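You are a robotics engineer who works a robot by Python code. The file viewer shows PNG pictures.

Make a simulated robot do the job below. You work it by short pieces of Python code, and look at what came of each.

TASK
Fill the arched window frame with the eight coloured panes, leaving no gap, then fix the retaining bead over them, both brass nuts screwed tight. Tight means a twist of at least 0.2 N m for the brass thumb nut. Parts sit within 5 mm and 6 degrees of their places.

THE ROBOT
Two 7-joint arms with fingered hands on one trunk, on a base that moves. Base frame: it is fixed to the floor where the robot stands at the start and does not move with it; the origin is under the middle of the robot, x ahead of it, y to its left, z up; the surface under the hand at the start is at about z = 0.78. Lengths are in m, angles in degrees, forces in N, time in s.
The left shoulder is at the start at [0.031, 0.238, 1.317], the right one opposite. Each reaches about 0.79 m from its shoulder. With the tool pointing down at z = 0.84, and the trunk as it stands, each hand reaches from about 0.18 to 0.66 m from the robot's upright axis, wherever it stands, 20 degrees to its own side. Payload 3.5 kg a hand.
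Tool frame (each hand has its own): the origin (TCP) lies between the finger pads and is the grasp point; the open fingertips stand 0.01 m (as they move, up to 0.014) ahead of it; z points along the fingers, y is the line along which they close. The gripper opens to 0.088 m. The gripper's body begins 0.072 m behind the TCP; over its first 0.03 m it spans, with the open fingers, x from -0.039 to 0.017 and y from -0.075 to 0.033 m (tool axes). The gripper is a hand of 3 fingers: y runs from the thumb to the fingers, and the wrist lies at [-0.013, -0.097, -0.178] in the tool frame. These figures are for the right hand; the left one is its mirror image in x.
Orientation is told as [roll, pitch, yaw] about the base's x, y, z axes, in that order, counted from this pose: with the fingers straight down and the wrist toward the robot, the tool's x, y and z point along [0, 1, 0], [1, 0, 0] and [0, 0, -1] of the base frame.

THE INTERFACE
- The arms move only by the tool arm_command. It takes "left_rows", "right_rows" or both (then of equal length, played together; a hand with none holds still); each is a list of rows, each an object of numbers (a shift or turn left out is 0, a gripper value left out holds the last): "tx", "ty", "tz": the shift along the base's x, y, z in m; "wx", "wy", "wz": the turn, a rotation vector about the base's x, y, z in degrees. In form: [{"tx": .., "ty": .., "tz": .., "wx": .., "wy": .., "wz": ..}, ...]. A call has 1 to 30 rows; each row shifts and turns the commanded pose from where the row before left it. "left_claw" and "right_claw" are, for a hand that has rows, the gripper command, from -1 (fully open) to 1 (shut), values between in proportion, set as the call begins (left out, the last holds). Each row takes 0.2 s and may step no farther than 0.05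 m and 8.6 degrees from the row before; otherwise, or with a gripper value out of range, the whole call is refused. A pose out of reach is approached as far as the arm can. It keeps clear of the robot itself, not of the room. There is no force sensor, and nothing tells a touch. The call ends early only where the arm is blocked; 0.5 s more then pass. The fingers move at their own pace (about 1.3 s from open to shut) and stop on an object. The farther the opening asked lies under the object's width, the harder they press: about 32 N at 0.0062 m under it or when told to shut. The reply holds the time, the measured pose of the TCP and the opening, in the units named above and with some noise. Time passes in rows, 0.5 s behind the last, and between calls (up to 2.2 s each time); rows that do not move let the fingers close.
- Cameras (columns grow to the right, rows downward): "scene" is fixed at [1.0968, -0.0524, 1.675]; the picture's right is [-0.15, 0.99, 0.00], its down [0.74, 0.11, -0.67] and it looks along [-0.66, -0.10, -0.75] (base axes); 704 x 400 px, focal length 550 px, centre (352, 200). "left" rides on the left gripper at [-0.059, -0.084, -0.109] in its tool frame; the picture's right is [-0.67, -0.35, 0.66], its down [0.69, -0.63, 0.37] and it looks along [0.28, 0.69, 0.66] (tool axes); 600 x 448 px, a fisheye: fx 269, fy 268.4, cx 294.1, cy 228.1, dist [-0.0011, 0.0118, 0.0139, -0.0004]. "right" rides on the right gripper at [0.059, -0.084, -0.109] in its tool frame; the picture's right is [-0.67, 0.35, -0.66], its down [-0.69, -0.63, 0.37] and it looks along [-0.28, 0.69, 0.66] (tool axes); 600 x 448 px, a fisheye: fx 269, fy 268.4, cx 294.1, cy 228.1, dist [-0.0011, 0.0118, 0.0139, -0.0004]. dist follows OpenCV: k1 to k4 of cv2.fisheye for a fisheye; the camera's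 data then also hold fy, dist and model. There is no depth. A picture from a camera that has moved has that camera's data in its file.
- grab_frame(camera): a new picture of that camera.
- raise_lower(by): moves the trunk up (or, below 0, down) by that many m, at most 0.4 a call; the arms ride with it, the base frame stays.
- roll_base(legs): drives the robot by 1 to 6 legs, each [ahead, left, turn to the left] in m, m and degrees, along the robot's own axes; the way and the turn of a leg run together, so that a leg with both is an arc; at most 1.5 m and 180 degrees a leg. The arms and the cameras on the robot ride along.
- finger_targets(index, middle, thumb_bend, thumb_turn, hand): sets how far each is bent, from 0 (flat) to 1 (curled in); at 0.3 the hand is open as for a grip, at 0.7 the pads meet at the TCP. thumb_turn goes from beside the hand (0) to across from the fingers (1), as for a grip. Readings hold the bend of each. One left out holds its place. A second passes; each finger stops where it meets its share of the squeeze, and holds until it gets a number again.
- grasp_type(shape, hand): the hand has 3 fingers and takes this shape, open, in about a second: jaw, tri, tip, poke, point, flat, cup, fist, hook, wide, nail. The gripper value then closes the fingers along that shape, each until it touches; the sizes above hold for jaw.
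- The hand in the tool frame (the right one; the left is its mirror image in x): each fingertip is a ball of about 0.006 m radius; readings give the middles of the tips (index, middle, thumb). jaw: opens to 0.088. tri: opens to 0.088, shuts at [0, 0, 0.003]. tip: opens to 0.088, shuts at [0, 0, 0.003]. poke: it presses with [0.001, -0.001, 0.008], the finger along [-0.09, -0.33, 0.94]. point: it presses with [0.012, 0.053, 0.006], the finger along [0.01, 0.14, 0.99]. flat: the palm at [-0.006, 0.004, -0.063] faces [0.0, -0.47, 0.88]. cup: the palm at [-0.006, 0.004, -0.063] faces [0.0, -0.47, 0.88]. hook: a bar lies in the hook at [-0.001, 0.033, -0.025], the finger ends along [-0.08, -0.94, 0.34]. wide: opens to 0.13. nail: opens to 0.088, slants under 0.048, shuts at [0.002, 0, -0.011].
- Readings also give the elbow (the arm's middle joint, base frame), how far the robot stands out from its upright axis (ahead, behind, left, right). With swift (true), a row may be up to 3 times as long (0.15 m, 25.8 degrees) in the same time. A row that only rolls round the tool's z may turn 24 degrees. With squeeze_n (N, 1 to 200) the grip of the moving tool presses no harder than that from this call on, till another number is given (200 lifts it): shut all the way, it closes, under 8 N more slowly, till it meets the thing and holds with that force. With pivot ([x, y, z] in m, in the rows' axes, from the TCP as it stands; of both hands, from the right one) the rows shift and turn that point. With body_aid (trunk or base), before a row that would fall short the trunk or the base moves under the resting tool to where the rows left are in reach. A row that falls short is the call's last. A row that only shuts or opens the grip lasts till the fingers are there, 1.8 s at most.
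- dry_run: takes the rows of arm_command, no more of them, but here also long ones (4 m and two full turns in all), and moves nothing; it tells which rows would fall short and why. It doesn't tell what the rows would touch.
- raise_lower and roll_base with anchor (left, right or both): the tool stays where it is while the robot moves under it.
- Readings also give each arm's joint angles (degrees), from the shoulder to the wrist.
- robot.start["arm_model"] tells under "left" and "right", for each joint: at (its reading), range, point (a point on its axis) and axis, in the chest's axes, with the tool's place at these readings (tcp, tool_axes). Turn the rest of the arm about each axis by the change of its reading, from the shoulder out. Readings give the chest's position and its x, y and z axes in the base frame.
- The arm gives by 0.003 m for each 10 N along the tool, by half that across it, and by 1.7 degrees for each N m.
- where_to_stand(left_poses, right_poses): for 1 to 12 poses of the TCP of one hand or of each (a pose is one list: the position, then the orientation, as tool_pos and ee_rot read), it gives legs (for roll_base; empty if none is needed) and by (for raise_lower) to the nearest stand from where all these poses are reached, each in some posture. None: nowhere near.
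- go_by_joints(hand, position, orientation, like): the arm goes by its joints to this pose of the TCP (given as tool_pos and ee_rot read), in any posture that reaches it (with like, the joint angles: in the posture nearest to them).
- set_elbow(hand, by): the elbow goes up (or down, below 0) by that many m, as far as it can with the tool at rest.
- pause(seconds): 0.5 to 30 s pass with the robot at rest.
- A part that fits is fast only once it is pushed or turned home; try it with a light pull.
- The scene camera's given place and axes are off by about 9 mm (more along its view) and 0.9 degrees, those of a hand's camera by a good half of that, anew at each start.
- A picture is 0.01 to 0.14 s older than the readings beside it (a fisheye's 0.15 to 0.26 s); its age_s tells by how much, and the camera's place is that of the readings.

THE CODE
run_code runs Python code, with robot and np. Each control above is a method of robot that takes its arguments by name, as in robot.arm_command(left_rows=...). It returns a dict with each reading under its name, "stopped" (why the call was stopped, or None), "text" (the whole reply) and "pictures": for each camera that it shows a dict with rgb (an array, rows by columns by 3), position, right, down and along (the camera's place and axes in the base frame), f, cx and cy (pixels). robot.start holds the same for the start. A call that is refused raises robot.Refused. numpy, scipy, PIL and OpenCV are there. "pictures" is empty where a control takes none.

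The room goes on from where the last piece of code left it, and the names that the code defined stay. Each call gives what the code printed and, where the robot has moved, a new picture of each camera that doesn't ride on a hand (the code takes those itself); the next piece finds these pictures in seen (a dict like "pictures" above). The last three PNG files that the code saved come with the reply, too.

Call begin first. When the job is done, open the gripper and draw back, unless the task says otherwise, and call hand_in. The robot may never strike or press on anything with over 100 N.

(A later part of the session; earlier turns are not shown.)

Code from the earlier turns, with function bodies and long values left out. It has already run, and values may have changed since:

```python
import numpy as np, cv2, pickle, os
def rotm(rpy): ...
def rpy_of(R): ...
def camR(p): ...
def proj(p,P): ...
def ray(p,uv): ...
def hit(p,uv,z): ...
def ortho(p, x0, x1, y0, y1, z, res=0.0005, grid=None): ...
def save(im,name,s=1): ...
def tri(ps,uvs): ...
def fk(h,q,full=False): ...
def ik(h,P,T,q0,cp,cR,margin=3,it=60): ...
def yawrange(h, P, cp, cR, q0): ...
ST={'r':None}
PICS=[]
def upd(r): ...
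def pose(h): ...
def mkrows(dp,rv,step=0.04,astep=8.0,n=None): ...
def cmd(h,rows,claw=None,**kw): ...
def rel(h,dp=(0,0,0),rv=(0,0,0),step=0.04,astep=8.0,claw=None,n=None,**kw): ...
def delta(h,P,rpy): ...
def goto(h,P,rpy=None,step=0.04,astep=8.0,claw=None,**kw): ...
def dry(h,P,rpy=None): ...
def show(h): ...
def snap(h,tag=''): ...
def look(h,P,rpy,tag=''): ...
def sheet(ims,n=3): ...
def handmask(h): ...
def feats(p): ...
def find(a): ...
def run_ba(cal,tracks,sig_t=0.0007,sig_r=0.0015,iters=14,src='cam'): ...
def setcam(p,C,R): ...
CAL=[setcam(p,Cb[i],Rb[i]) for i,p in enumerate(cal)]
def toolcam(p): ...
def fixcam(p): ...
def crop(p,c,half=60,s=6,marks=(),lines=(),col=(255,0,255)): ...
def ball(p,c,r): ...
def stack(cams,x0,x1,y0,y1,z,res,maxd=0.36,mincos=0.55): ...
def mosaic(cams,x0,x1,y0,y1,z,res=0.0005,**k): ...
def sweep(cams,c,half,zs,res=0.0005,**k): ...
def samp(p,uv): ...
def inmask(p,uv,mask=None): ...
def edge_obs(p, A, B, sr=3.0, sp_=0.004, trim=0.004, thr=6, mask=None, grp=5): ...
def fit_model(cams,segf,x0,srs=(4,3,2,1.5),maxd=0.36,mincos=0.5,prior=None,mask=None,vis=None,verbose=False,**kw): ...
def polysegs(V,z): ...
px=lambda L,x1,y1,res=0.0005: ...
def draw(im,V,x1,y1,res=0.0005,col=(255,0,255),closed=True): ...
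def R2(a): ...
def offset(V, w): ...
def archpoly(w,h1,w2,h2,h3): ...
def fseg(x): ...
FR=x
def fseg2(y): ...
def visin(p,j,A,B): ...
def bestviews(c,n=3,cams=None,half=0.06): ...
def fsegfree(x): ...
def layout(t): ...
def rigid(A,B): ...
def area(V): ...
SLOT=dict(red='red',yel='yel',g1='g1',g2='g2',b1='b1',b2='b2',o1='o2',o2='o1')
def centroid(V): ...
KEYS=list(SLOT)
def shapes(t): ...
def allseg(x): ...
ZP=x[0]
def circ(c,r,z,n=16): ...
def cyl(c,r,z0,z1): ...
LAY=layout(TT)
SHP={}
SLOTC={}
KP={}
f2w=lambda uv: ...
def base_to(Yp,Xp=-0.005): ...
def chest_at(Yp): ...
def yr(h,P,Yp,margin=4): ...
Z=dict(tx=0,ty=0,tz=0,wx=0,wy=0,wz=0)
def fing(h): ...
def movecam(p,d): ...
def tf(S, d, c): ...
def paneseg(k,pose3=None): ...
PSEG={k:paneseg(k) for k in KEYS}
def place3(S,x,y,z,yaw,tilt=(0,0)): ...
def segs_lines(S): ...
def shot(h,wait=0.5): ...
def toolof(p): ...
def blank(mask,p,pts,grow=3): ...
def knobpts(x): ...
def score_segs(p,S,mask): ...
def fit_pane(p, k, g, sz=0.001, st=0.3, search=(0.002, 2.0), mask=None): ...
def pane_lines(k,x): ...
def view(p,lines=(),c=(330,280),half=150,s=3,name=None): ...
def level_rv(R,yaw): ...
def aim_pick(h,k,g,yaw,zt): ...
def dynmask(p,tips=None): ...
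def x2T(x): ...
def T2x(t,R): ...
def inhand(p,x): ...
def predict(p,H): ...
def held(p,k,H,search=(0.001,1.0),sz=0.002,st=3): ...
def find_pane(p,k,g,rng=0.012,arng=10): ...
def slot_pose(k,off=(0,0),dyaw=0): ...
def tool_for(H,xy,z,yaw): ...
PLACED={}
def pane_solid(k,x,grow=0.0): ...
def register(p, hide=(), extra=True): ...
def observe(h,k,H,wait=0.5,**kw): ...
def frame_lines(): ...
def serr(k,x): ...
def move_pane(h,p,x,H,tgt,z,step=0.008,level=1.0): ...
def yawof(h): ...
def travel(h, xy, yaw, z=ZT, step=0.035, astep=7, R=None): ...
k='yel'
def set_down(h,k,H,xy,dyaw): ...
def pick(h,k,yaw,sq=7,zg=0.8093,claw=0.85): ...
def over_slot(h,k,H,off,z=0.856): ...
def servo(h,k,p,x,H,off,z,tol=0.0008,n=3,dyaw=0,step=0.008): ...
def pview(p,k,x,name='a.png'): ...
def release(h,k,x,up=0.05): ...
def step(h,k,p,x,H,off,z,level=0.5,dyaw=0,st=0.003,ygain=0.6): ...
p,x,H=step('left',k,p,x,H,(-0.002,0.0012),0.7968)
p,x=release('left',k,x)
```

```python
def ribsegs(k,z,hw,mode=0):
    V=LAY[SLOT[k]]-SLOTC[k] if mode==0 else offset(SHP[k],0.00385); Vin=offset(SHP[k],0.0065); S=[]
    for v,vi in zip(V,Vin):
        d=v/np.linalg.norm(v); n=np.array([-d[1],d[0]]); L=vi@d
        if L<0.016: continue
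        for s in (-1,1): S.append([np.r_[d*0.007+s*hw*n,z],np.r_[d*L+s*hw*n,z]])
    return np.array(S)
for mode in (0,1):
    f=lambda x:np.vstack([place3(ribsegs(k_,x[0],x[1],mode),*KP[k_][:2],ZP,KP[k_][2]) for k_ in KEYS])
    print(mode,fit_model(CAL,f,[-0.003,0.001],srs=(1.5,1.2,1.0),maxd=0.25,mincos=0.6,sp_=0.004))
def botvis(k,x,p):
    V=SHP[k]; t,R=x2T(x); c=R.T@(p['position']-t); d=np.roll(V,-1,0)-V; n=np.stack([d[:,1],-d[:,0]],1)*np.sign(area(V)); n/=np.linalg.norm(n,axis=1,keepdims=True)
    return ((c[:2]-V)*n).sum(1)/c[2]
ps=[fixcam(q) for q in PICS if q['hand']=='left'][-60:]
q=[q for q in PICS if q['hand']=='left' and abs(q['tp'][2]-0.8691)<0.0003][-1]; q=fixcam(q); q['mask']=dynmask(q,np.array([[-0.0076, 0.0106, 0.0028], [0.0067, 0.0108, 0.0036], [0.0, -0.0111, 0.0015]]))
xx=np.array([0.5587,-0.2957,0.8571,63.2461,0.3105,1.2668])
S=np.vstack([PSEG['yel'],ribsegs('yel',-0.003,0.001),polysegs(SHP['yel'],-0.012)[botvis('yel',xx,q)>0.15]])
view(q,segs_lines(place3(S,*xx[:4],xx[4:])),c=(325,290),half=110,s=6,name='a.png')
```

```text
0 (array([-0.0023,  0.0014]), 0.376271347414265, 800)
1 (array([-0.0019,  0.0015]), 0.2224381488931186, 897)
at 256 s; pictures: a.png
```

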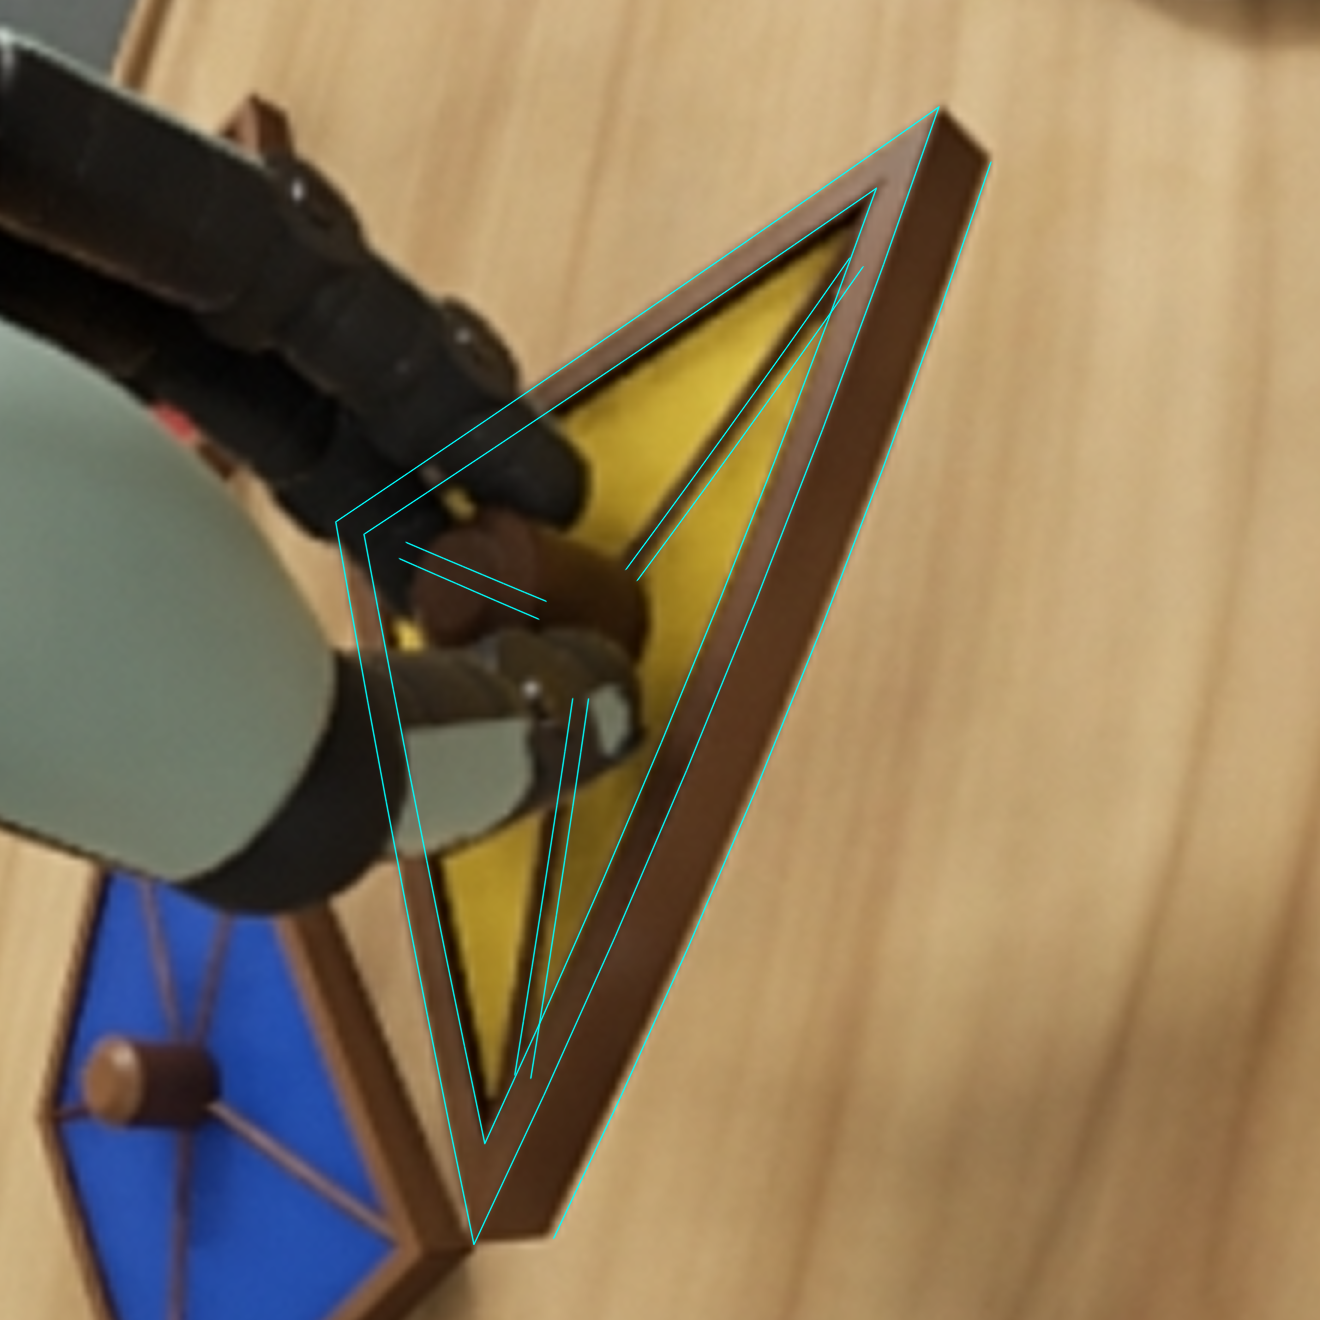

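```python
RIB={k_:ribsegs(k_,-0.002,0.0012,1) for k_ in KEYS}
def fit_pane(p,k,g,sz=0.001,st=0.3,search=(0.002,2.0),mask=None,bottom=None):
    g=np.array(g,float); m=blank(p['mask'] if mask is None else mask,p,knobpts(g),2)
    S=np.vstack([PSEG[k],RIB[k]])
    if bottom is None: bottom=g[2]>0.8095
    if bottom: S=np.vstack([S,polysegs(SHP[k],-0.012)[botvis(k,g,p)>0.25]])
    f=lambda x:place3(S,x[0],x[1],x[2],x[3],x[4:6])
    best=(-1,g)
    if search:
        for dx in np.arange(-search[0],search[0]+1e-6,0.001):
            for dy in np.arange(-search[0],search[0]+1e-6,0.001):
                for da in np.arange(-search[1],search[1]+1e-6,1.0):
                    x=g+[dx,dy,0,da,0,0]; s=score_segs(p,f(x),m)
                    if s>best[0]: best=(s,x)
    x,e,n=fit_model([p],f,best[1],srs=(3,2.5,2,1.5,1.5),mask=m,mincos=0.2,sp_=0.002,trim=0.003,prior=lambda x:np.array([(x[2]-g[2])/sz,(x[4]-g[4])/st,(x[5]-g[5])/st])*0.5)
    return x,e,n
tips=np.array([[-0.0076, 0.0106, 0.0028], [0.0067, 0.0108, 0.0036], [0.0, -0.0111, 0.0015]])
i0=q['id']; H_=inhand(q,xx)
for qq in PICS[i0:-1]:
    qq=fixcam(qq); qq['mask']=dynmask(qq,tips); x_,H_=held(qq,'yel',H_,search=(0.001,2))
```

```text
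held yel x [ 0.5588 -0.2949  0.8565 62.6215  0.9975  0.0745] e 0.16 n 267 inhand [ 0.5  0.5 12.6] chg [0.6 0.5 0.6] [-1.4 -0.   0.6]
held yel x [ 0.5632  0.0985  0.8529 21.2487 -2.1232  2.2223] e 0.19 n 272 inhand [ 0.6  0.4 12.9] chg [ 0.1 -0.1  0.3] [ 1.6 -2.7  1.7]
held yel x [  0.4593   0.1936   0.8553 -14.5551   0.5145  -1.6715] e 0.18 n 272 inhand [ 0.   0.2 13.2] chg [-0.6 -0.2  0.2] [-0.   1.3 -1.3]
held yel x [  0.461    0.1925   0.8294 -15.6128  -2.1381   0.551 ] e 0.17 n 274 inhand [-0.2  0.4 13.2] chg [-0.3  0.3  0.1] [-0.5 -0.7 -1.2]
held yel x [  0.4608   0.1927   0.814  -16.326   -0.5335  -0.4296] e 0.17 n 274 inhand [-0.2  0.4 13.2] chg [-0. -0.  0.] [-0.  -0.2  0.2]
held yel x [  0.4611   0.1934   0.8142 -14.7707   1.3992  -1.1189] e 0.18 n 275 inhand [-0.3  0.4 13.1] chg [-0.1 -0.1 -0.1] [ 0.1  0.2 -0.1]
held yel x [  0.4616   0.1929   0.8143 -15.9566   0.1461  -0.7683] e 0.17 n 275 inhand [-0.3  0.4 13.3] chg [0.  0.1 0.1] [-0.  -0.2  0.2]
held yel x [  0.4609   0.1916   0.8031 -16.6212  -0.967    0.9479] e 0.16 n 220 inhand [-0.5 -0.2 12.8] chg [-0.2 -0.7 -0.5] [ 0.1 -1.9  1.2]
held yel x [  0.458    0.1965   0.7976 -14.9097   0.3787   0.1519] e 0.12 n 222 inhand [-0.8 -0.4 12.3] chg [-0.4 -0.2 -0.4] [ 0.4  0.6 -0.8]
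held yel x [  0.4591   0.1995   0.7989 -16.0311   0.7991  -0.0631] e 0.17 n 219 inhand [-0.6 -0.4 12.4] chg [0.2 0.  0.1] [0.2 0.4 0.5]
held yel x [  0.4579   0.2009   0.7987 -14.3624   0.8658  -1.004 ] e 0.22 n 220 inhand [-0.6 -1.5 10.7] chg [-0.  -1.2 -1.7] [-0.   1.9 -2.1]
at 256 s; pictures: none, as the robot has not moved
```

```python
travel('left',(0.50,0.10),-50,z=0.88); base_to(-0.28)
k='b1'; H=pick('left',k,-80); show('left')
if H is not None: set_down('left',k,H,(0.55,-0.26),100)
```

```text
base [-0.0748, -0.2678, -14.1] table frame [-0.0063 -0.278 ]
left [0.5097, -0.1631, 0.8656] [0.0, 0.2, -79.8] w 0.0312 q [49.4, 59.6, -34.3, 90.6, 113.0, -77.5, -16.1] elb [0.2795, 0.1208, 1.0199] t 261.5
pane [  0.5071  -0.1649   0.797  166.8798] 0.14 431 move [ -2.4  -1.1 -34.9]
pane [  0.508   -0.1656   0.7965 166.9042] 0.16 386 move [  0.9   0.9 -14. ]
pane [  0.5073  -0.1651   0.7966 166.7788] 0.17 329 move [ 1.1 -1.9 -9.6]
before close [ 0.5 -1.1 12.9]
before close [ 0.5  0.5 11.4]
left w 0.012 [[-0.0065, 0.0107, 0.003], [0.0079, 0.0123, 0.0034], [-0.0007, -0.0109, 0.0016]] [0.66, 0.65, 0.65, 1.0]
held b1 x [  0.51    -0.1656   0.7975 169.4466   0.4033   0.416 ] e 0.17 n 318 inhand [ 0.7  0.3 11.2] chg [ 0.2 -0.2 -0.1] [ 0.5 -0.3 -2.7]
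held b1 x [  0.5099  -0.1659   0.8002 169.0056   1.043   -2.3835] e 0.19 n 316 inhand [ 1.   0.3 11.3] chg [0.3 0.1 0.1] [0.1 2.9 0.5]
held b1 x [  0.5111  -0.1649   0.8539 167.0818   1.8858  -2.0854] e 0.19 n 351 inhand [ 1.5  0.5 11.6] chg [0.5 0.1 0.2] [ 1.  -0.2  1.9]
left w 0.0123 [[-0.0065, 0.0107, 0.003], [0.0068, 0.0122, 0.0026], [-0.0007, -0.0109, 0.0016]] [0.66, 0.65, 0.65, 1.0]
left [0.5094, -0.1643, 0.8652] [-0.1, 0.0, -79.8] w 0.0123 q [49.4, 59.6, -34.4, 90.6, 113.2, -77.5, -16.2] elb [0.2811, 0.1204, 1.0219] t 272.9
held b1 x [   0.5503   -0.2614    0.8582 -163.6774    3.3672   -1.7033] e 0.18 n 353 inhand [ 1.5  0.7 12. ] chg [0.  0.3 0.4] [0.3 0.6 0.6]
left w 0.0123 [[-0.0065, 0.0107, 0.003], [0.0068, 0.0122, 0.0026], [0.0002, -0.0106, 0.0015]] [0.66, 0.65, 0.65, 1.0]
held b1 x [  0.549   -0.2585   0.8114 -91.8841   2.714    2.4316] e 0.28 n 351 inhand [ 1.2  0.3 11.4] chg [-0.3 -0.4 -0.6] [-0.6  0.6 -2. ]
left w 0.0113 [[-0.0065, 0.0107, 0.003], [0.0068, 0.0122, 0.0026], [0.0002, -0.0106, 0.0015]] [0.66, 0.65, 0.65, 1.0]
left [0.5497, -0.26, 0.8226] [-0.3, 0.2, 19.8] w 0.0113 q [59.5, 31.4, -46.3, 85.3, 58.1, -115.5, 121.0] elb [0.3181, -0.0252, 0.9705] t 279.0
   move [-0.5  0.5 -9.3] [-2.71 -2.43 -0.  ]
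held b1 x [  0.5505  -0.2567   0.801  -91.5538   0.9555   0.649 ] e 0.26 n 315 inhand [ 1.6  0.1 11.6] chg [ 0.5 -0.2  0.2] [0.4 1.  0. ]
   move [-0.1  0.2 -3.5] [-0.96 -0.65  0.  ]
held b1 x [  0.5504  -0.257    0.7983 -91.5508   0.0798   0.393 ] e 0.23 n 316 inhand [ 1.7  0.1 11.7] chg [0.  0.  0.1] [0.  0.2 0. ]
down [  0.5503  -0.2574   0.7962 -91.6818   0.0065  -0.4239] 0.1486810795695166 409
at 285 s; pictures: scene, a.png
```

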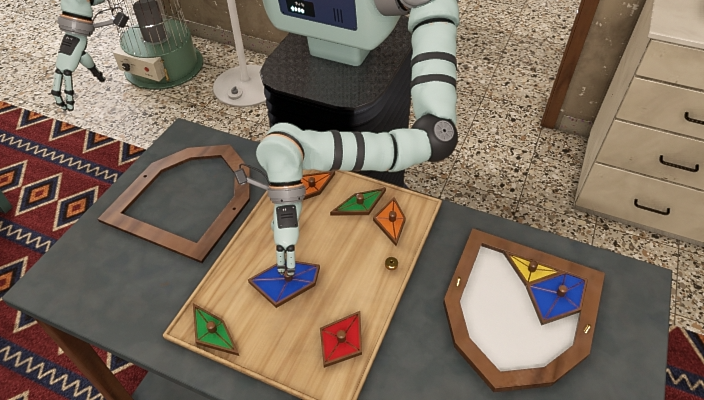

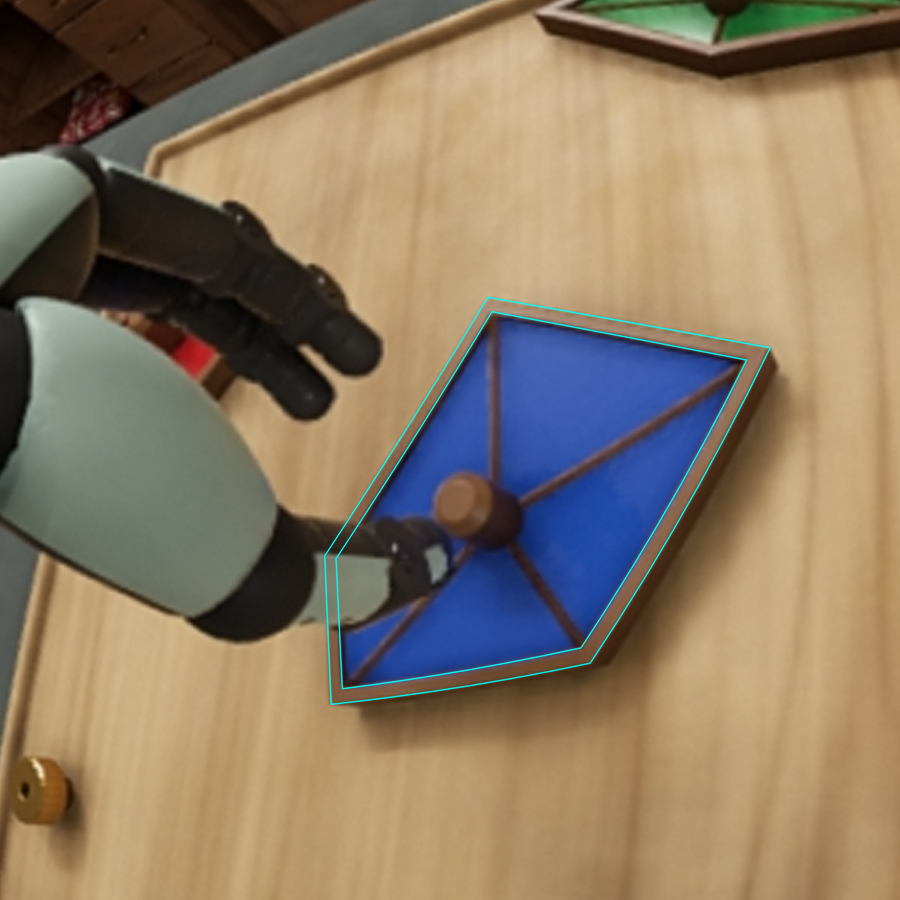

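```python
def clearance(k,x):
    # smallest distance from this pane's bottom outline to the walls and to the placed panes
    t,R=x2T(x); V=(np.c_[SHP[k],np.full(len(SHP[k]),-0.012)]@R.T+t)[:,:2]
    def sd(P,W):
        d=np.roll(W,-1,0)-W; n=np.stack([d[:,1],-d[:,0]],1)*np.sign(area(W)); n/=np.linalg.norm(n,axis=1,keepdims=True)
        return np.einsum('pek,ek->pe',P[:,None]-W[None],n)
    W=f2w(archpoly(*FR[4:9])); out={'wall':round(float(-sd(V,W).max()*1000),1)}
    for kk,xx in PLACED.items():
        if kk==k: continue
        U=SHP[kk]@R2(xx[3]).T+xx[:2]; s=max(sd(V,U).min(0).max(),sd(U,V).min(0).max())
        if s<0.01: out[kk]=round(float(s*1000),1)
    return out
def bring(h,k,H,off,Yb=-0.03,mid=(0.50,-0.14),ymid=None):
    s=slot_pose(k,off); tp,tR=tool_for(H,s[:2],0.856,s[2]); yaw=rpy_of(tR)[2]
    if not travel(h,mid,(yaw+yawof(h))/2 if ymid is None else ymid,step=0.022,astep=5): return None
    base_to(Yb); p=shot(h); x,H=held(p,k,H,search=(0.002,4)); fing(h)
    if ST['r'][h+'_gripper_width']<0.004: print('LOST'); return None
    if not over_slot(h,k,H,off): return None
    p,x,H=observe(h,k,H,search=(0.002,3)); print(serr(k,x))
    p,x,H=servo(h,k,p,x,H,off,0.832,n=1)
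    p,x,H=servo(h,k,p,x,H,off,0.814,tol=0.0012); print(clearance(k,x))
    pview(p,k,x,'b.png'); return p,x,H
H=pick('left',k,-75)
if H is not None: p,x,H=bring('left',k,H,(0.004,0.0015))
```

```text
left [0.5485, -0.2564, 0.8689] [-0.3, -0.2, -75.0] w 0.0318 q [62.3, 46.5, -41.9, 77.7, 104.6, -74.9, -8.4] elb [0.3271, 0.0426, 1.022] t 288.4
pane [  0.5496  -0.2557   0.797  -91.5662] 0.17 401 move [  0.7   1.2 -37.1]
pane [  0.5508  -0.2562   0.7961 -91.6611] 0.23 320 move [  0.2   0.6 -13.2]
pane [  0.5503  -0.2557   0.797  -91.6361] 0.25 270 move [-0.5 -0.9 -7.9]
before close [-0.6  0.3 11.8]
before close [-0.4  0.5 12.1]
left w 0.0117 [[-0.0068, 0.0105, 0.003], [0.0074, 0.0117, 0.0032], [-0.0001, -0.0115, 0.002]] [0.66, 0.66, 0.64, 1.0]
held b1 x [  0.5507  -0.2548   0.7977 -91.6784   0.2956   1.1492] e 0.19 n 279 inhand [-0.  -1.  11.6] chg [ 0.4 -1.6 -0.6] [ 0.6 -1.  -0. ]
held b1 x [  0.5496  -0.2543   0.8014 -91.5787   2.7781   2.1804] e 0.19 n 282 inhand [-0.  -1.3 11.7] chg [-0.  -0.3  0.2] [ 2.7 -0.4 -0.1]
held b1 x [  0.5504  -0.255    0.8541 -92.6859   2.1171   1.186 ] e 0.22 n 312 inhand [ 0.5 -1.1 12. ] chg [0.6 0.3 0.2] [-1.   0.8  1.1]
left w 0.0112 [[-0.0071, 0.0093, 0.0031], [0.0079, 0.009, 0.0029], [-0.0001, -0.0115, 0.002]] [0.67, 0.66, 0.64, 1.0]
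base [-0.011, -0.0294, -14.2] table frame [-0.0034 -0.0312]
held b1 x [  0.5605   0.0993   0.8555 -58.9175   0.8184   4.4952] e 0.21 n 327 inhand [ 0.7 -1.1 12.4] chg [ 0.2 -0.1  0.4] [ 1.9 -2.2  4.4]
left w 0.0108 [[-0.0071, 0.0093, 0.0031], [0.0079, 0.0106, 0.0033], [0.0013, -0.0122, 0.0015]] [0.67, 0.65, 0.64, 1.0]
left [0.4789, 0.1256, 0.868] [2.3, -4.6, 5.9] w 0.0104 q [39.8, 68.5, -43.1, 136.5, 65.4, -115.5, 124.7] elb [0.3094, 0.4005, 1.0274] t 306.1
left w 0.0104 [[-0.0071, 0.0093, 0.0031], [0.0079, 0.0106, 0.0033], [0.0008, -0.0118, 0.0014]] [0.67, 0.65, 0.64, 1.0]
reg [ 0.4 -0.4 -0.3] [0.07 0.   0.01] e 0.10 n 354
held b1 x [  0.4773   0.1266   0.8569 -11.1503   0.0319   0.1619] e 0.21 n 314 inhand [ 0.  -1.1 12.4] chg [-0.7  0.1  0. ] [ 0.6  0.6 -5. ]
slot err u,v mm [ 4.7  -1.95] z 0.8569 yaw 4.72 tilt [0.03 0.16]
   move [  0.2   3.5 -24.9] [-0.04 -0.16 -4.72]
reg [ 0.4  0.3 -0.9] [ 0.01  0.   -0.05] e 0.13 n 355
held b1 x [  0.4795   0.1311   0.833  -16.5352   0.1345   0.0511] e 0.26 n 318 inhand [ 0.2 -1.1 12.5] chg [ 0.1 -0.1  0.1] [-0.4 -0.2  1. ]
slot err u,v mm [5.56 2.97] z 0.8330 yaw -0.67 tilt [0.13 0.05]
   move [ -1.9  -1.  -18.9] [-0.13 -0.05  0.67]
reg [ 0.9 -0.2 -0.3] [ 0.02 -0.01 -0.12] e 0.13 n 332
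held b1 x [  0.4752   0.1303   0.8135 -16.0058  -0.3215   0.0086] e 0.24 n 317 inhand [ 0.2 -1.2 12.5] chg [-0.  -0.1 -0.1] [-0.1 -0.   0. ]
slot err u,v mm [1.67 1.09] z 0.8135 yaw -0.14 tilt [-0.32  0.01]
   move [ 2.4 -0.3  0.5] [ 0.32 -0.01  0.14]
reg [-0.3 -0.3  0.7] [ 0.02 -0.01 -0.09] e 0.14 n 340
held b1 x [  0.4775   0.1308   0.8134 -16.0418   0.1946  -0.3201] e 0.23 n 317 inhand [ 0.1 -1.2 12.5] chg [-0. -0. -0.] [ 0.  -0.1  0. ]
slot err u,v mm [3.76 2.14] z 0.8134 yaw -0.17 tilt [ 0.19 -0.32]
{'wall': 3.5, 'b2': 2.9, 'yel': 3.3}
at 311 s; pictures: scene, a.png, b.png
```

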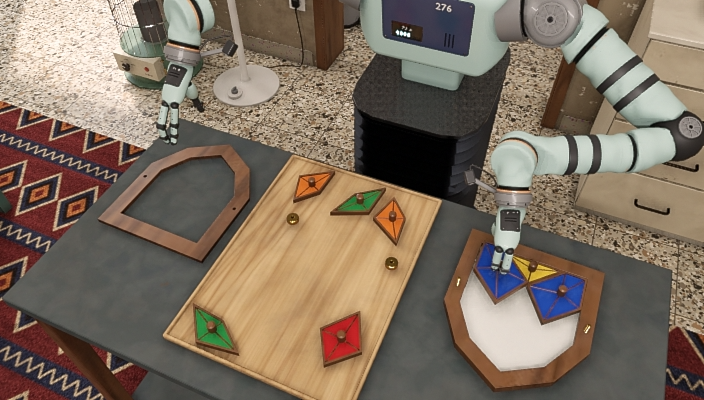

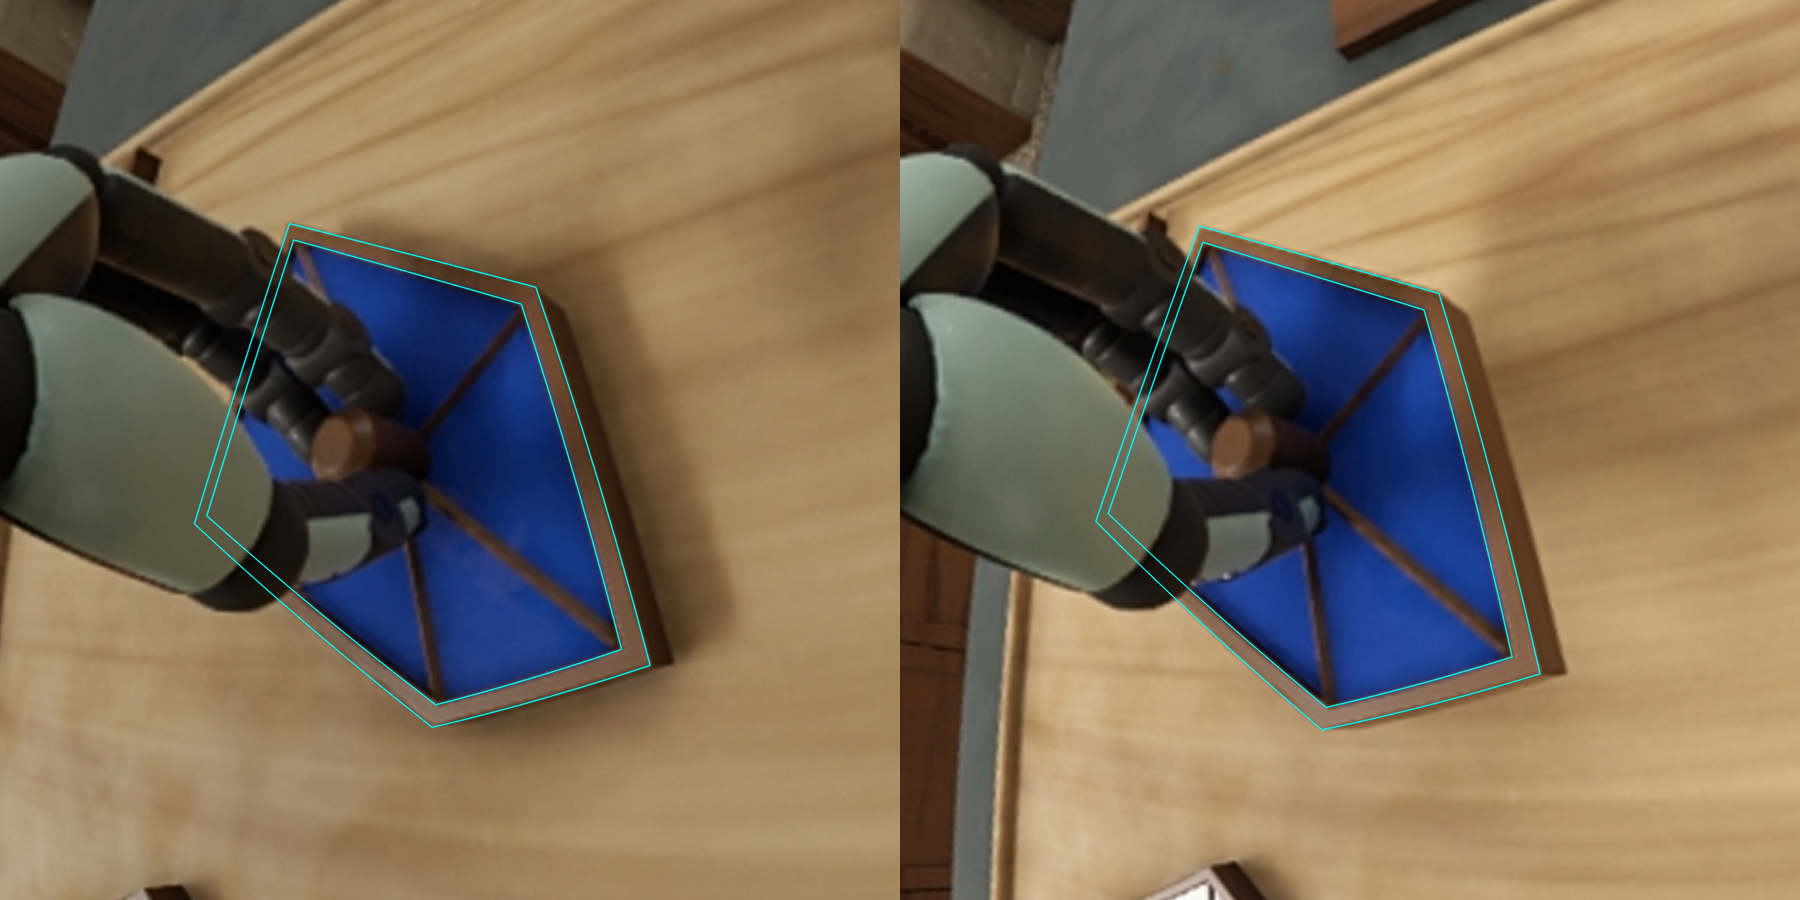

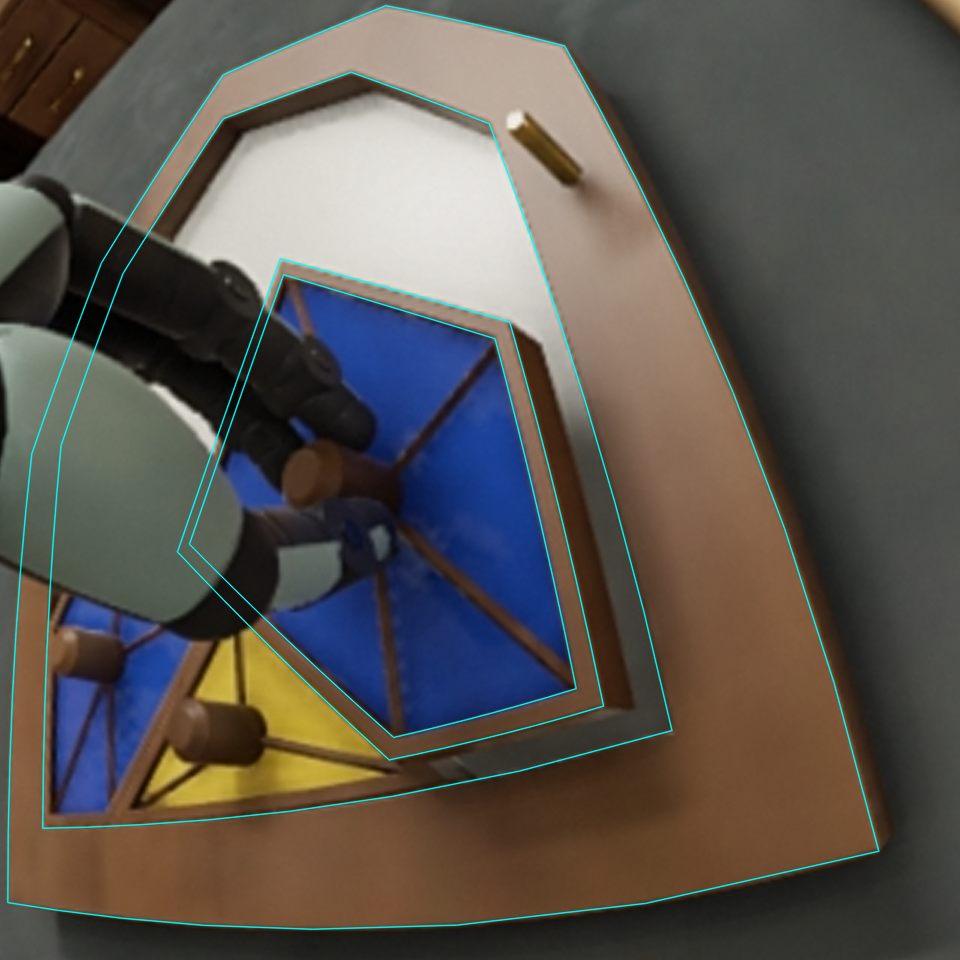

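```python
def insert(h,k,p,x,H,off0,off1):
    off0=np.array(off0);off1=np.array(off1)
    p,x,H=step(h,k,p,x,H,off0,0.805); print(clearance(k,x))
    if abs(x[2]-0.805)>0.002 or np.hypot(*x[4:6])>2.5: print('CAUGHT?'); pview(p,k,x); return False,p,x,H
    p,x,H=step(h,k,p,x,H,0.6*off0+0.4*off1,0.7985)
    if abs(x[2]-0.7985)>0.002 or np.hypot(*x[4:6])>2.5: print('CAUGHT?'); pview(p,k,x); return False,p,x,H
    p,x,H=step(h,k,p,x,H,off1,0.7974); print(clearance(k,x))
    d=(x[:2]-slot_pose(k,off1)[:2])
    if np.linalg.norm(d)>0.0012 or x[2]>0.7985: p,x,H=step(h,k,p,x,H,off1,0.7972); print(clearance(k,x))
    return True,p,x,H
ok,p,x,H=insert('left',k,p,x,H,(0.004,0.0015),(-0.0018,-0.0018))
if ok:
    p,x=release('left',k,x); print(clearance(k,x)); view(p,c=(380,280),half=160,s=4,name='a.png')
```

```text
move [ 0.1 -0.7 -8.4] [-0.1   0.16  0.1 ]
reg [ 0.2 -0.5 -0.8] [ 0.09 -0.   -0.08] e 0.14 n 334
held b1 x [  0.4773   0.1293   0.8048 -15.4864  -0.2771   0.1634] e 0.22 n 286 inhand [-0.1 -1.3 12.4] chg [-0.2 -0.1 -0. ] [ 0.4 -0.5 -0.1]
slot err u,v mm [4.02 0.63] z 0.8048 yaw 0.38 tilt [-0.28  0.16]
{'wall': 1.6, 'b2': 4.0, 'yel': 4.9}
   move [-2.4  0.2 -6.3] [ 0.14 -0.08 -0.23]
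reg [ 0.1  0.7 -0.1] [ 0.01 -0.01  0.  ] e 0.12 n 337
held b1 x [  0.4761   0.1289   0.7988 -16.0017  -0.2735   0.2536] e 0.20 n 286 inhand [-0.1 -1.3 12.5] chg [-0.  0.  0.] [-0.  0.  0.]
slot err u,v mm [ 2.97 -0.09] z 0.7988 yaw -0.13 tilt [-0.27  0.25]
   move [-5.1 -0.4 -1.4] [ 0.14 -0.13  0.08]
reg [ 0.3  0.1 -0.3] [ 0.02  0.02 -0.04] e 0.12 n 337
held b1 x [  0.4721   0.1289   0.798  -15.8737  -0.4808   0.1547] e 0.19 n 286 inhand [-0.  -0.8 12.4] chg [ 0.   0.6 -0.1] [-0.1 -0.2 -0.2]
slot err u,v mm [-0.92 -1.16] z 0.7980 yaw -0.00 tilt [-0.48  0.15]
{'wall': 0.1, 'b2': 3.1, 'yel': 2.4}
reg [-0.1 -0.4 -0.1] [ 0.    0.01 -0.01] e 0.10 n 328
released slot err u,v mm [-0.96 -1.08] z 0.7968 yaw -0.22 tilt [-0.61 -0.38] 0.24 404
{'wall': 0.1, 'b2': 3.2, 'yel': 2.3}
at 319 s; pictures: scene, a.png
```

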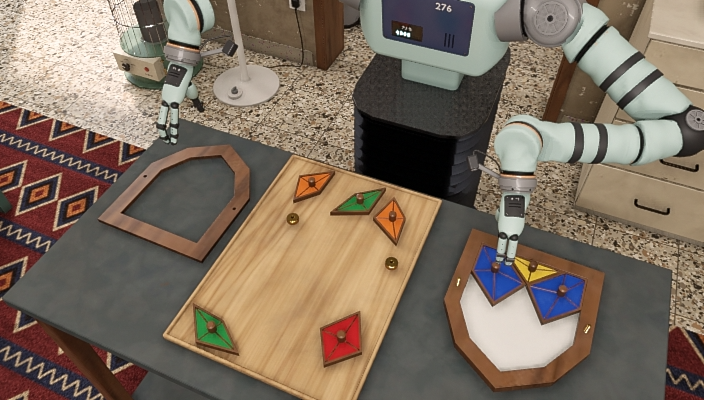

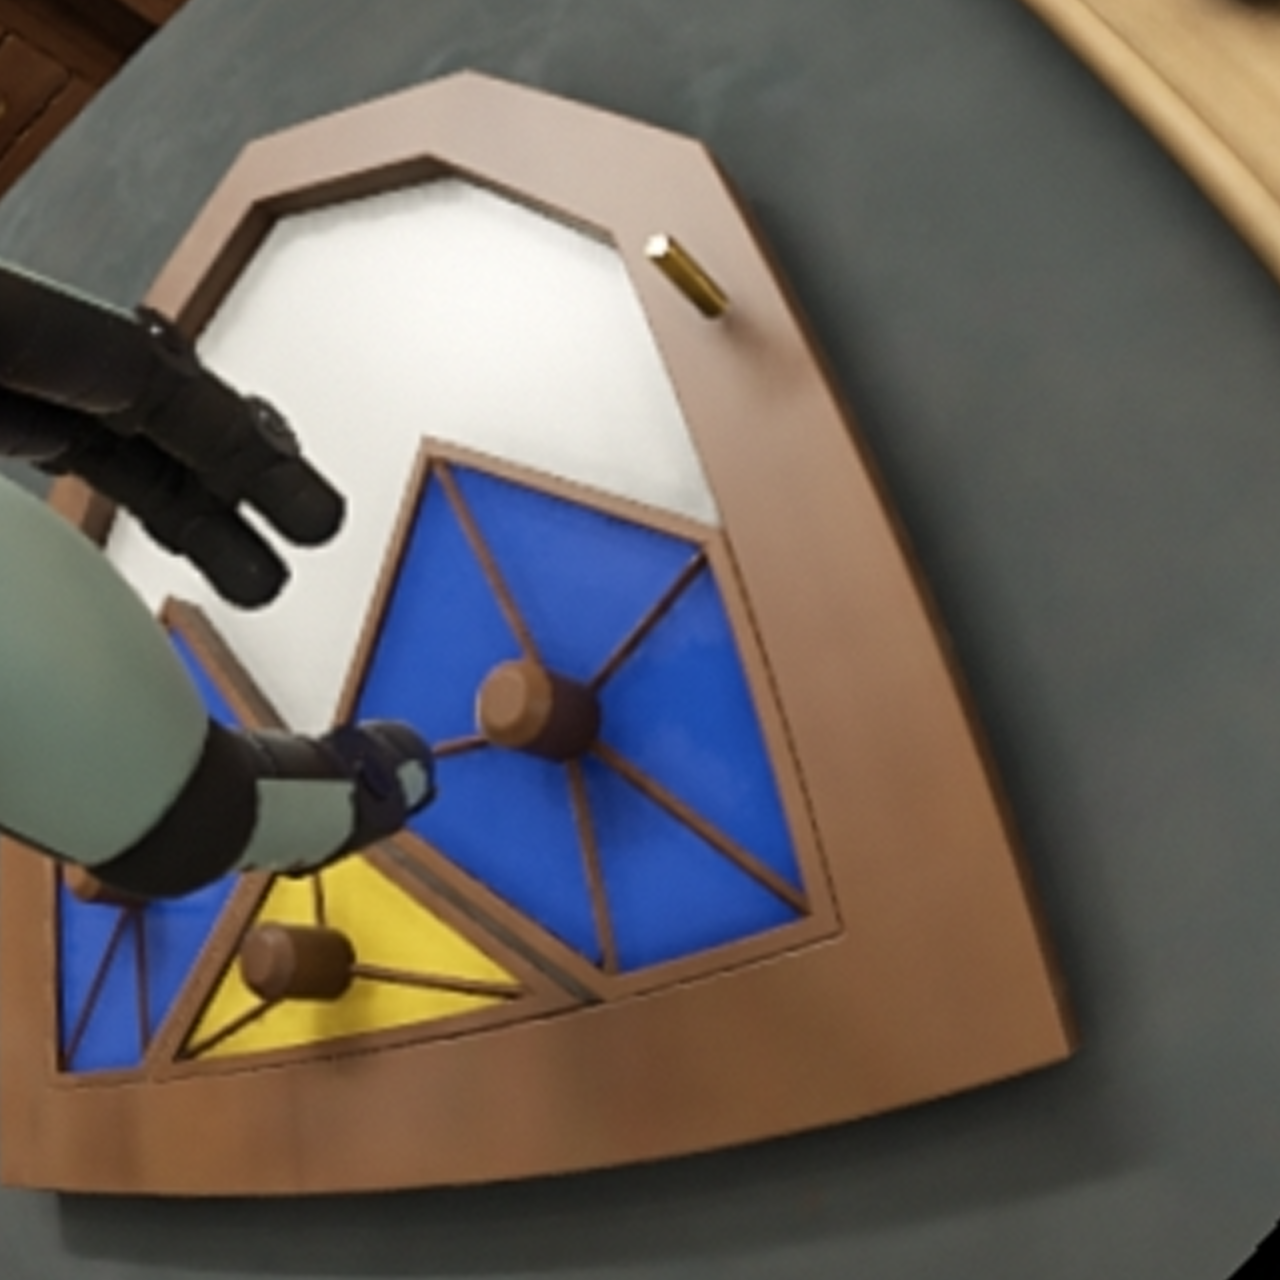

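```python
def fit_flat(ps,k,g,z=0.7971):
    S=np.vstack([PSEG[k],RIB[k]]); g=np.array(g,float)
    p=ps; m=blank(p['mask'],p,knobpts(np.r_[g[:2],z]),2)
    for kk,xx in PLACED.items():
        if kk!=k: m=blank(m,p,knobpts(xx),2)
    y,e,n=fit_model([p],lambda y:place3(S,y[0],y[1],z,y[2]),g[[0,1,3]],srs=(3,2.5,2,1.5),mask=m,mincos=0.2,sp_=0.002,trim=0.003)
    return np.array([y[0],y[1],z,y[2],0,0]),e,n
def release(h,k,x,up=0.05):
    cmd(h,[Z],0.3); rel(h,(0,0,up),step=0.012)
    p=shot(h); p=register(p,[pane_solid(k,x,0.002)])
    x1,e,n=fit_pane(p,k,np.r_[x[:2],0.797,x[3],0,0],sz=0.002,st=2,search=(0.001,1)); print('free fit',serr(k,x1),round(e,2),n)
    x,e,n=fit_flat(p,k,x1); print('released',serr(k,x),round(e,2),n)
    PLACED[k]=x; return p,x
x,e,n=fit_flat(p,k,x); PLACED[k]=x; print(serr(k,x),e)
def best_off(k,rad):
    best=(-9,None)
    for du in np.arange(-rad,rad+1e-9,0.0005):
        for dv in np.arange(-rad,rad+1e-9,0.0005):
            if np.hypot(du,dv)>rad: continue
            s=slot_pose(k,(du,dv)); c=min(clearance(k,np.r_[s[:2],0.797,s[2],0,0]).values())-50*np.hypot(du,dv)
            if c>best[0]: best=(c,(round(du,4),round(dv,4)))
    s=slot_pose(k,best[1]); print(k,rad,best[1],clearance(k,np.r_[s[:2],0.797,s[2],0,0])); return best[1]
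k='g2'
for rad in (0.006,0.012): off=best_off(k,rad)
H=pick('left',k,-65)
```

```text
slot err u,v mm [-0.98 -1.25] z 0.7971 yaw -0.11 tilt [0. 0.] 0.2403770028812245
g2 0.006 (np.float64(0.0005), np.float64(0.0)) {'wall': 1.0, 'b1': 1.0}
g2 0.012 (np.float64(0.0005), np.float64(0.0)) {'wall': 1.0, 'b1': 1.0}
left [0.3407, -0.1521, 0.8693] [0.1, -0.3, -64.9] w 0.034 q [59.9, 31.7, -60.1, 126.7, 66.4, -96.3, 72.6] elb [0.379, 0.2104, 0.9701] t 322.0
pane [  0.3392  -0.1495   0.7975 -66.4705] 0.15 310 move [ -0.5   3.  -36.7]
pane [  0.3389  -0.15     0.7977 -66.4887] 0.18 214 move [ -0.2   0.6 -11.4]
pane [  0.3394  -0.1506   0.7969 -66.6092] 0.24 187 move [ -1.1  -0.3 -10.1]
before close [-0.6  1.4 12. ]
before close [ 0.3  0.6 10.7]
left w 0.0113 [[-0.0074, 0.0101, 0.0025], [0.007, 0.0103, 0.0028], [0.0005, -0.0125, 0.0019]] [0.66, 0.67, 0.64, 1.0]
held g2 x [  0.3367  -0.1468   0.7969 -64.713    0.2797   4.0496] e 0.25 n 171 inhand [-0.3 -2.2 10.5] chg [-0.6 -2.8 -0.3] [ 2.  -3.5 -1.9]
held g2 x [  0.337   -0.1486   0.8011 -65.2352  -0.2773   2.5297] e 0.24 n 171 inhand [-0.3 -2.2 10.9] chg [ 0.1 -0.1  0.5] [-1.1  1.1  0.5]
held g2 x [  0.3374  -0.1487   0.856  -66.004    1.8159  -0.4303] e 0.23 n 200 inhand [ 0.1 -1.7 10.8] chg [ 0.4  0.5 -0.1] [0.6 3.6 0.9]
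left w 0.0098 [[-0.007, 0.0089, 0.0027], [0.007, 0.0103, 0.0028], [0.0003, -0.0122, 0.0022]] [0.67, 0.66, 0.64, 1.0]
at 334 s; pictures: scene, a.png
```

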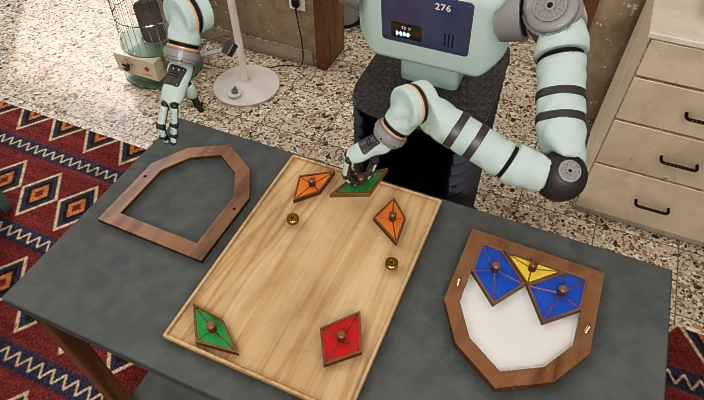

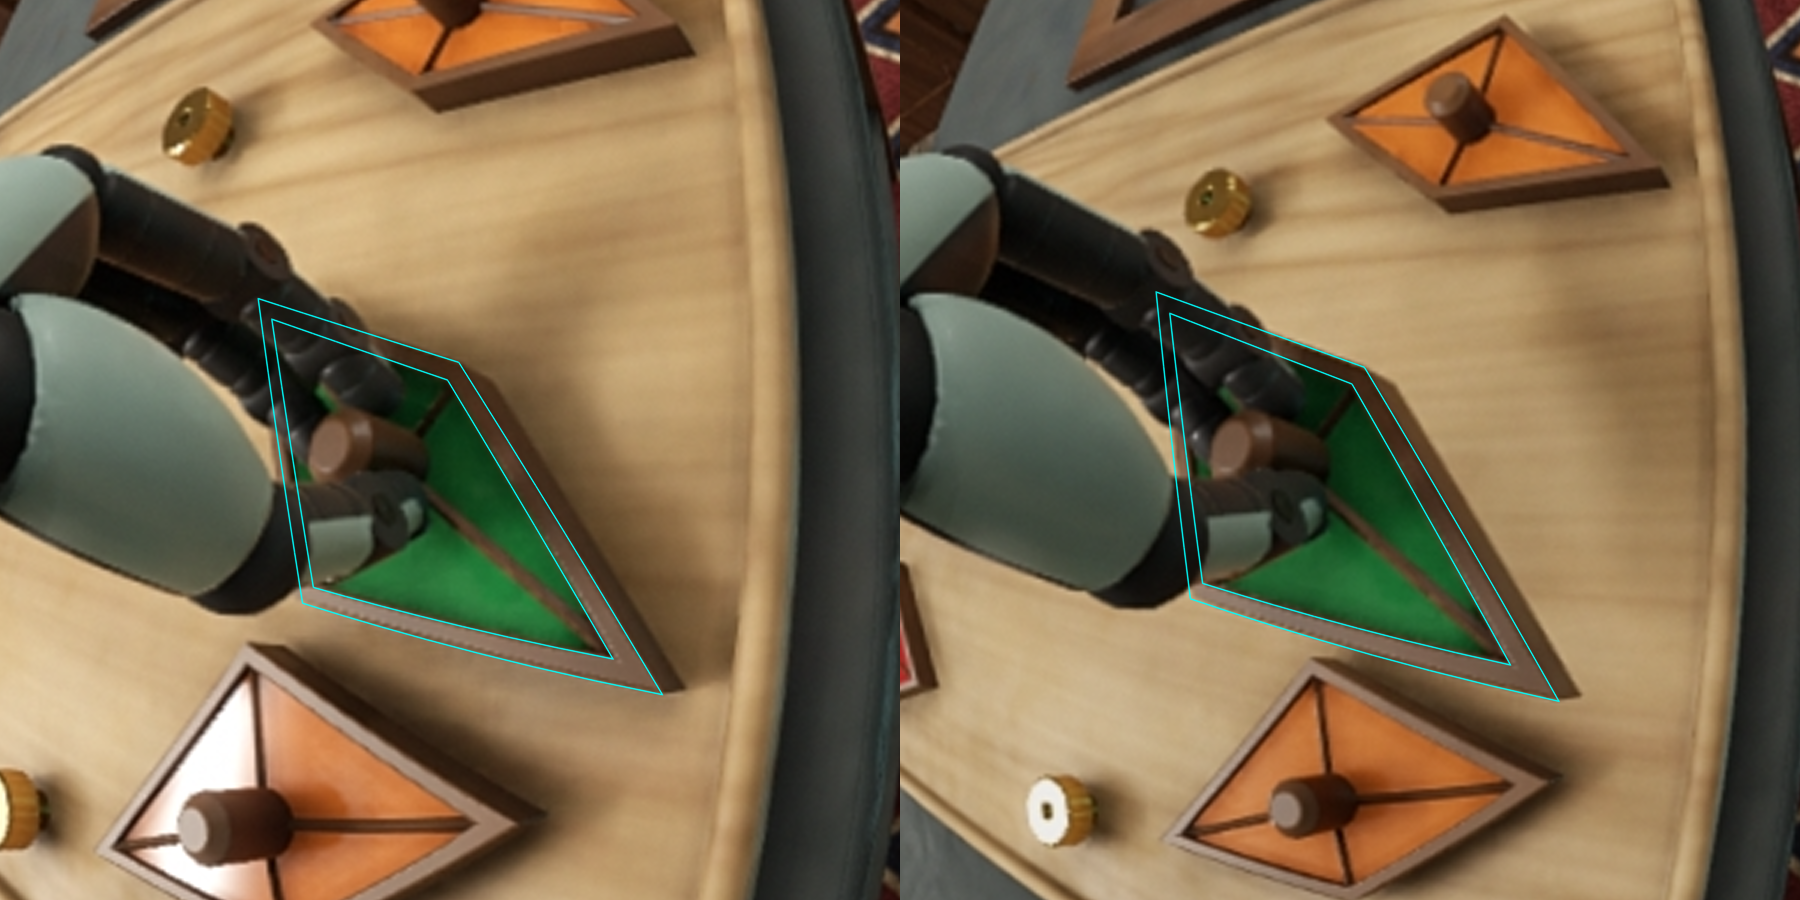

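```python
from scipy.optimize import minimize
def clear_min(k,du,dv,da):
    s=slot_pose(k,(du,dv),da); V=SHP[k]@R2(s[2]).T+s[:2]
    def sd(P,W):
        d=np.roll(W,-1,0)-W; n=np.stack([d[:,1],-d[:,0]],1)*np.sign(area(W)); n/=np.linalg.norm(n,axis=1,keepdims=True)
        return np.einsum('pek,ek->pe',P[:,None]-W[None],n)
    c=[-sd(V,f2w(archpoly(*FR[4:9]))).max()]
    for kk,xx in PLACED.items():
        if kk==k: continue
        U=SHP[kk]@R2(xx[3]).T+xx[:2]; c.append(max(sd(V,U).min(0).max(),sd(U,V).min(0).max()))
    return min(c)*1000
def best3(k,rad,amax):
    best=(-9,)
    for du in np.arange(-rad,rad+1e-9,rad/10):
        for dv in np.arange(-rad,rad+1e-9,rad/10):
            if np.hypot(du,dv)>rad: continue
            for da in np.linspace(-amax,amax,11):
                c=clear_min(k,du,dv,da)
                if c>best[0]: best=(c,du,dv,da)
    return np.round(best,4)
print(best3(k,0.005,3),best3(k,0.012,8),best3(k,0.025,15))
```

```text
[1.1776 0.0035 0.0025 1.2   ] [1.6388 0.0084 0.006  4.8   ] [ 3.3013  0.0175  0.015  12.    ]
at 334 s; pictures: none, as the robot has not moved
```

```python
def bring(h,k,H,off,da=0,Yb=None,mid=None,ymid=None):
    s=slot_pose(k,off,da); tp,tR=tool_for(H,s[:2],0.856,s[2]); yaw=rpy_of(tR)[2]
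    if mid is not None:
        if not travel(h,mid,(yaw+yawof(h))/2 if ymid is None else ymid,step=0.022,astep=5): return None
    if Yb is not None: base_to(Yb)
    p=shot(h); x,H=held(p,k,H,search=(0.002,4)); fing(h)
    if ST['r'][h+'_gripper_width']<0.004: print('LOST'); return None
    tp,tR=tool_for(H,s[:2],0.856,s[2]); yaw=rpy_of(tR)[2]
    if not travel(h,tp[:2],yaw,z=tp[2],R=tR,step=0.022,astep=5): return None
    show(h); fing(h)
    p,x,H=observe(h,k,H,search=(0.002,3)); print(serr(k,x))
    p,x,H=servo(h,k,p,x,H,off,0.832,n=1,dyaw=da)
    p,x,H=servo(h,k,p,x,H,off,0.814,tol=0.001,dyaw=da); print(clearance(k,x))
    pview(p,k,x,'b.png'); return p,x,H
p,x,H=bring('left',k,H,(0.0175,0.015),12,mid=(0.47,-0.06))
```

```text
held g2 x [  0.4683  -0.059    0.858  -36.3923   1.0866  -0.0597] e 0.20 n 202 inhand [-0.1 -1.9 10.1] chg [-0.2 -0.2 -0.7] [-0.9  0.   1. ]
left w 0.0102 [[-0.006, 0.008, 0.0034], [0.007, 0.0103, 0.0028], [-0.0005, -0.0125, 0.0017]] [0.69, 0.67, 0.64, 1.0]
left [0.5737, 0.102, 0.865] [-0.9, -0.5, -1.8] w 0.0102 q [46.7, 62.5, -39.8, 113.5, 65.3, -94.1, 95.2] elb [0.3338, 0.3718, 1.0202] t 338.4
left w 0.0102 [[-0.006, 0.008, 0.0034], [0.007, 0.0103, 0.0028], [-0.0005, -0.0125, 0.0017]] [0.69, 0.67, 0.64, 1.0]
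reg [-0.6  0.3 -0.3] [-0.13  0.    0.02] e 0.12 n 159
held g2 x [ 0.5741  0.1021  0.8535 -4.3488 -2.0251 -0.3278] e 0.16 n 203 inhand [ 0.6 -1.2 11.9] chg [0.7 0.7 1.8] [-0.4 -2.6  0.4]
slot err u,v mm [18.42 17.41] z 0.8535 yaw 11.52 tilt [-2.03 -0.33]
   move [ -1.5  -2.5 -21.5] [2.02 0.34 0.48]
reg [-0.  -0.2 -0.3] [-0.09  0.    0.  ] e 0.09 n 157
held g2 x [ 0.5712  0.0992  0.8319 -3.9667 -0.7571  0.1576] e 0.18 n 204 inhand [ 0.4 -1.3 11.7] chg [-0.1 -0.1 -0.2] [ 0.1 -0.2  0.1]
slot err u,v mm [16.44 13.86] z 0.8319 yaw 11.90 tilt [-0.76  0.16]
   move [  1.3   0.7 -17.9] [ 0.76 -0.16  0.1 ]
reg [-0.2  0.2  0. ] [-0.   -0.    0.13] e 0.09 n 156
held g2 x [ 0.5729  0.0994  0.8145 -3.6431  0.2614 -0.2817] e 0.19 n 205 inhand [ 0.3 -1.3 11.3] chg [-0.1  0.  -0.4] [-0.1  0.4  0.1]
slot err u,v mm [18.  14.5] z 0.8145 yaw 12.23 tilt [ 0.26 -0.28]
{'wall': 2.6, 'b1': 4.4}
at 342 s; pictures: scene, b.png
```

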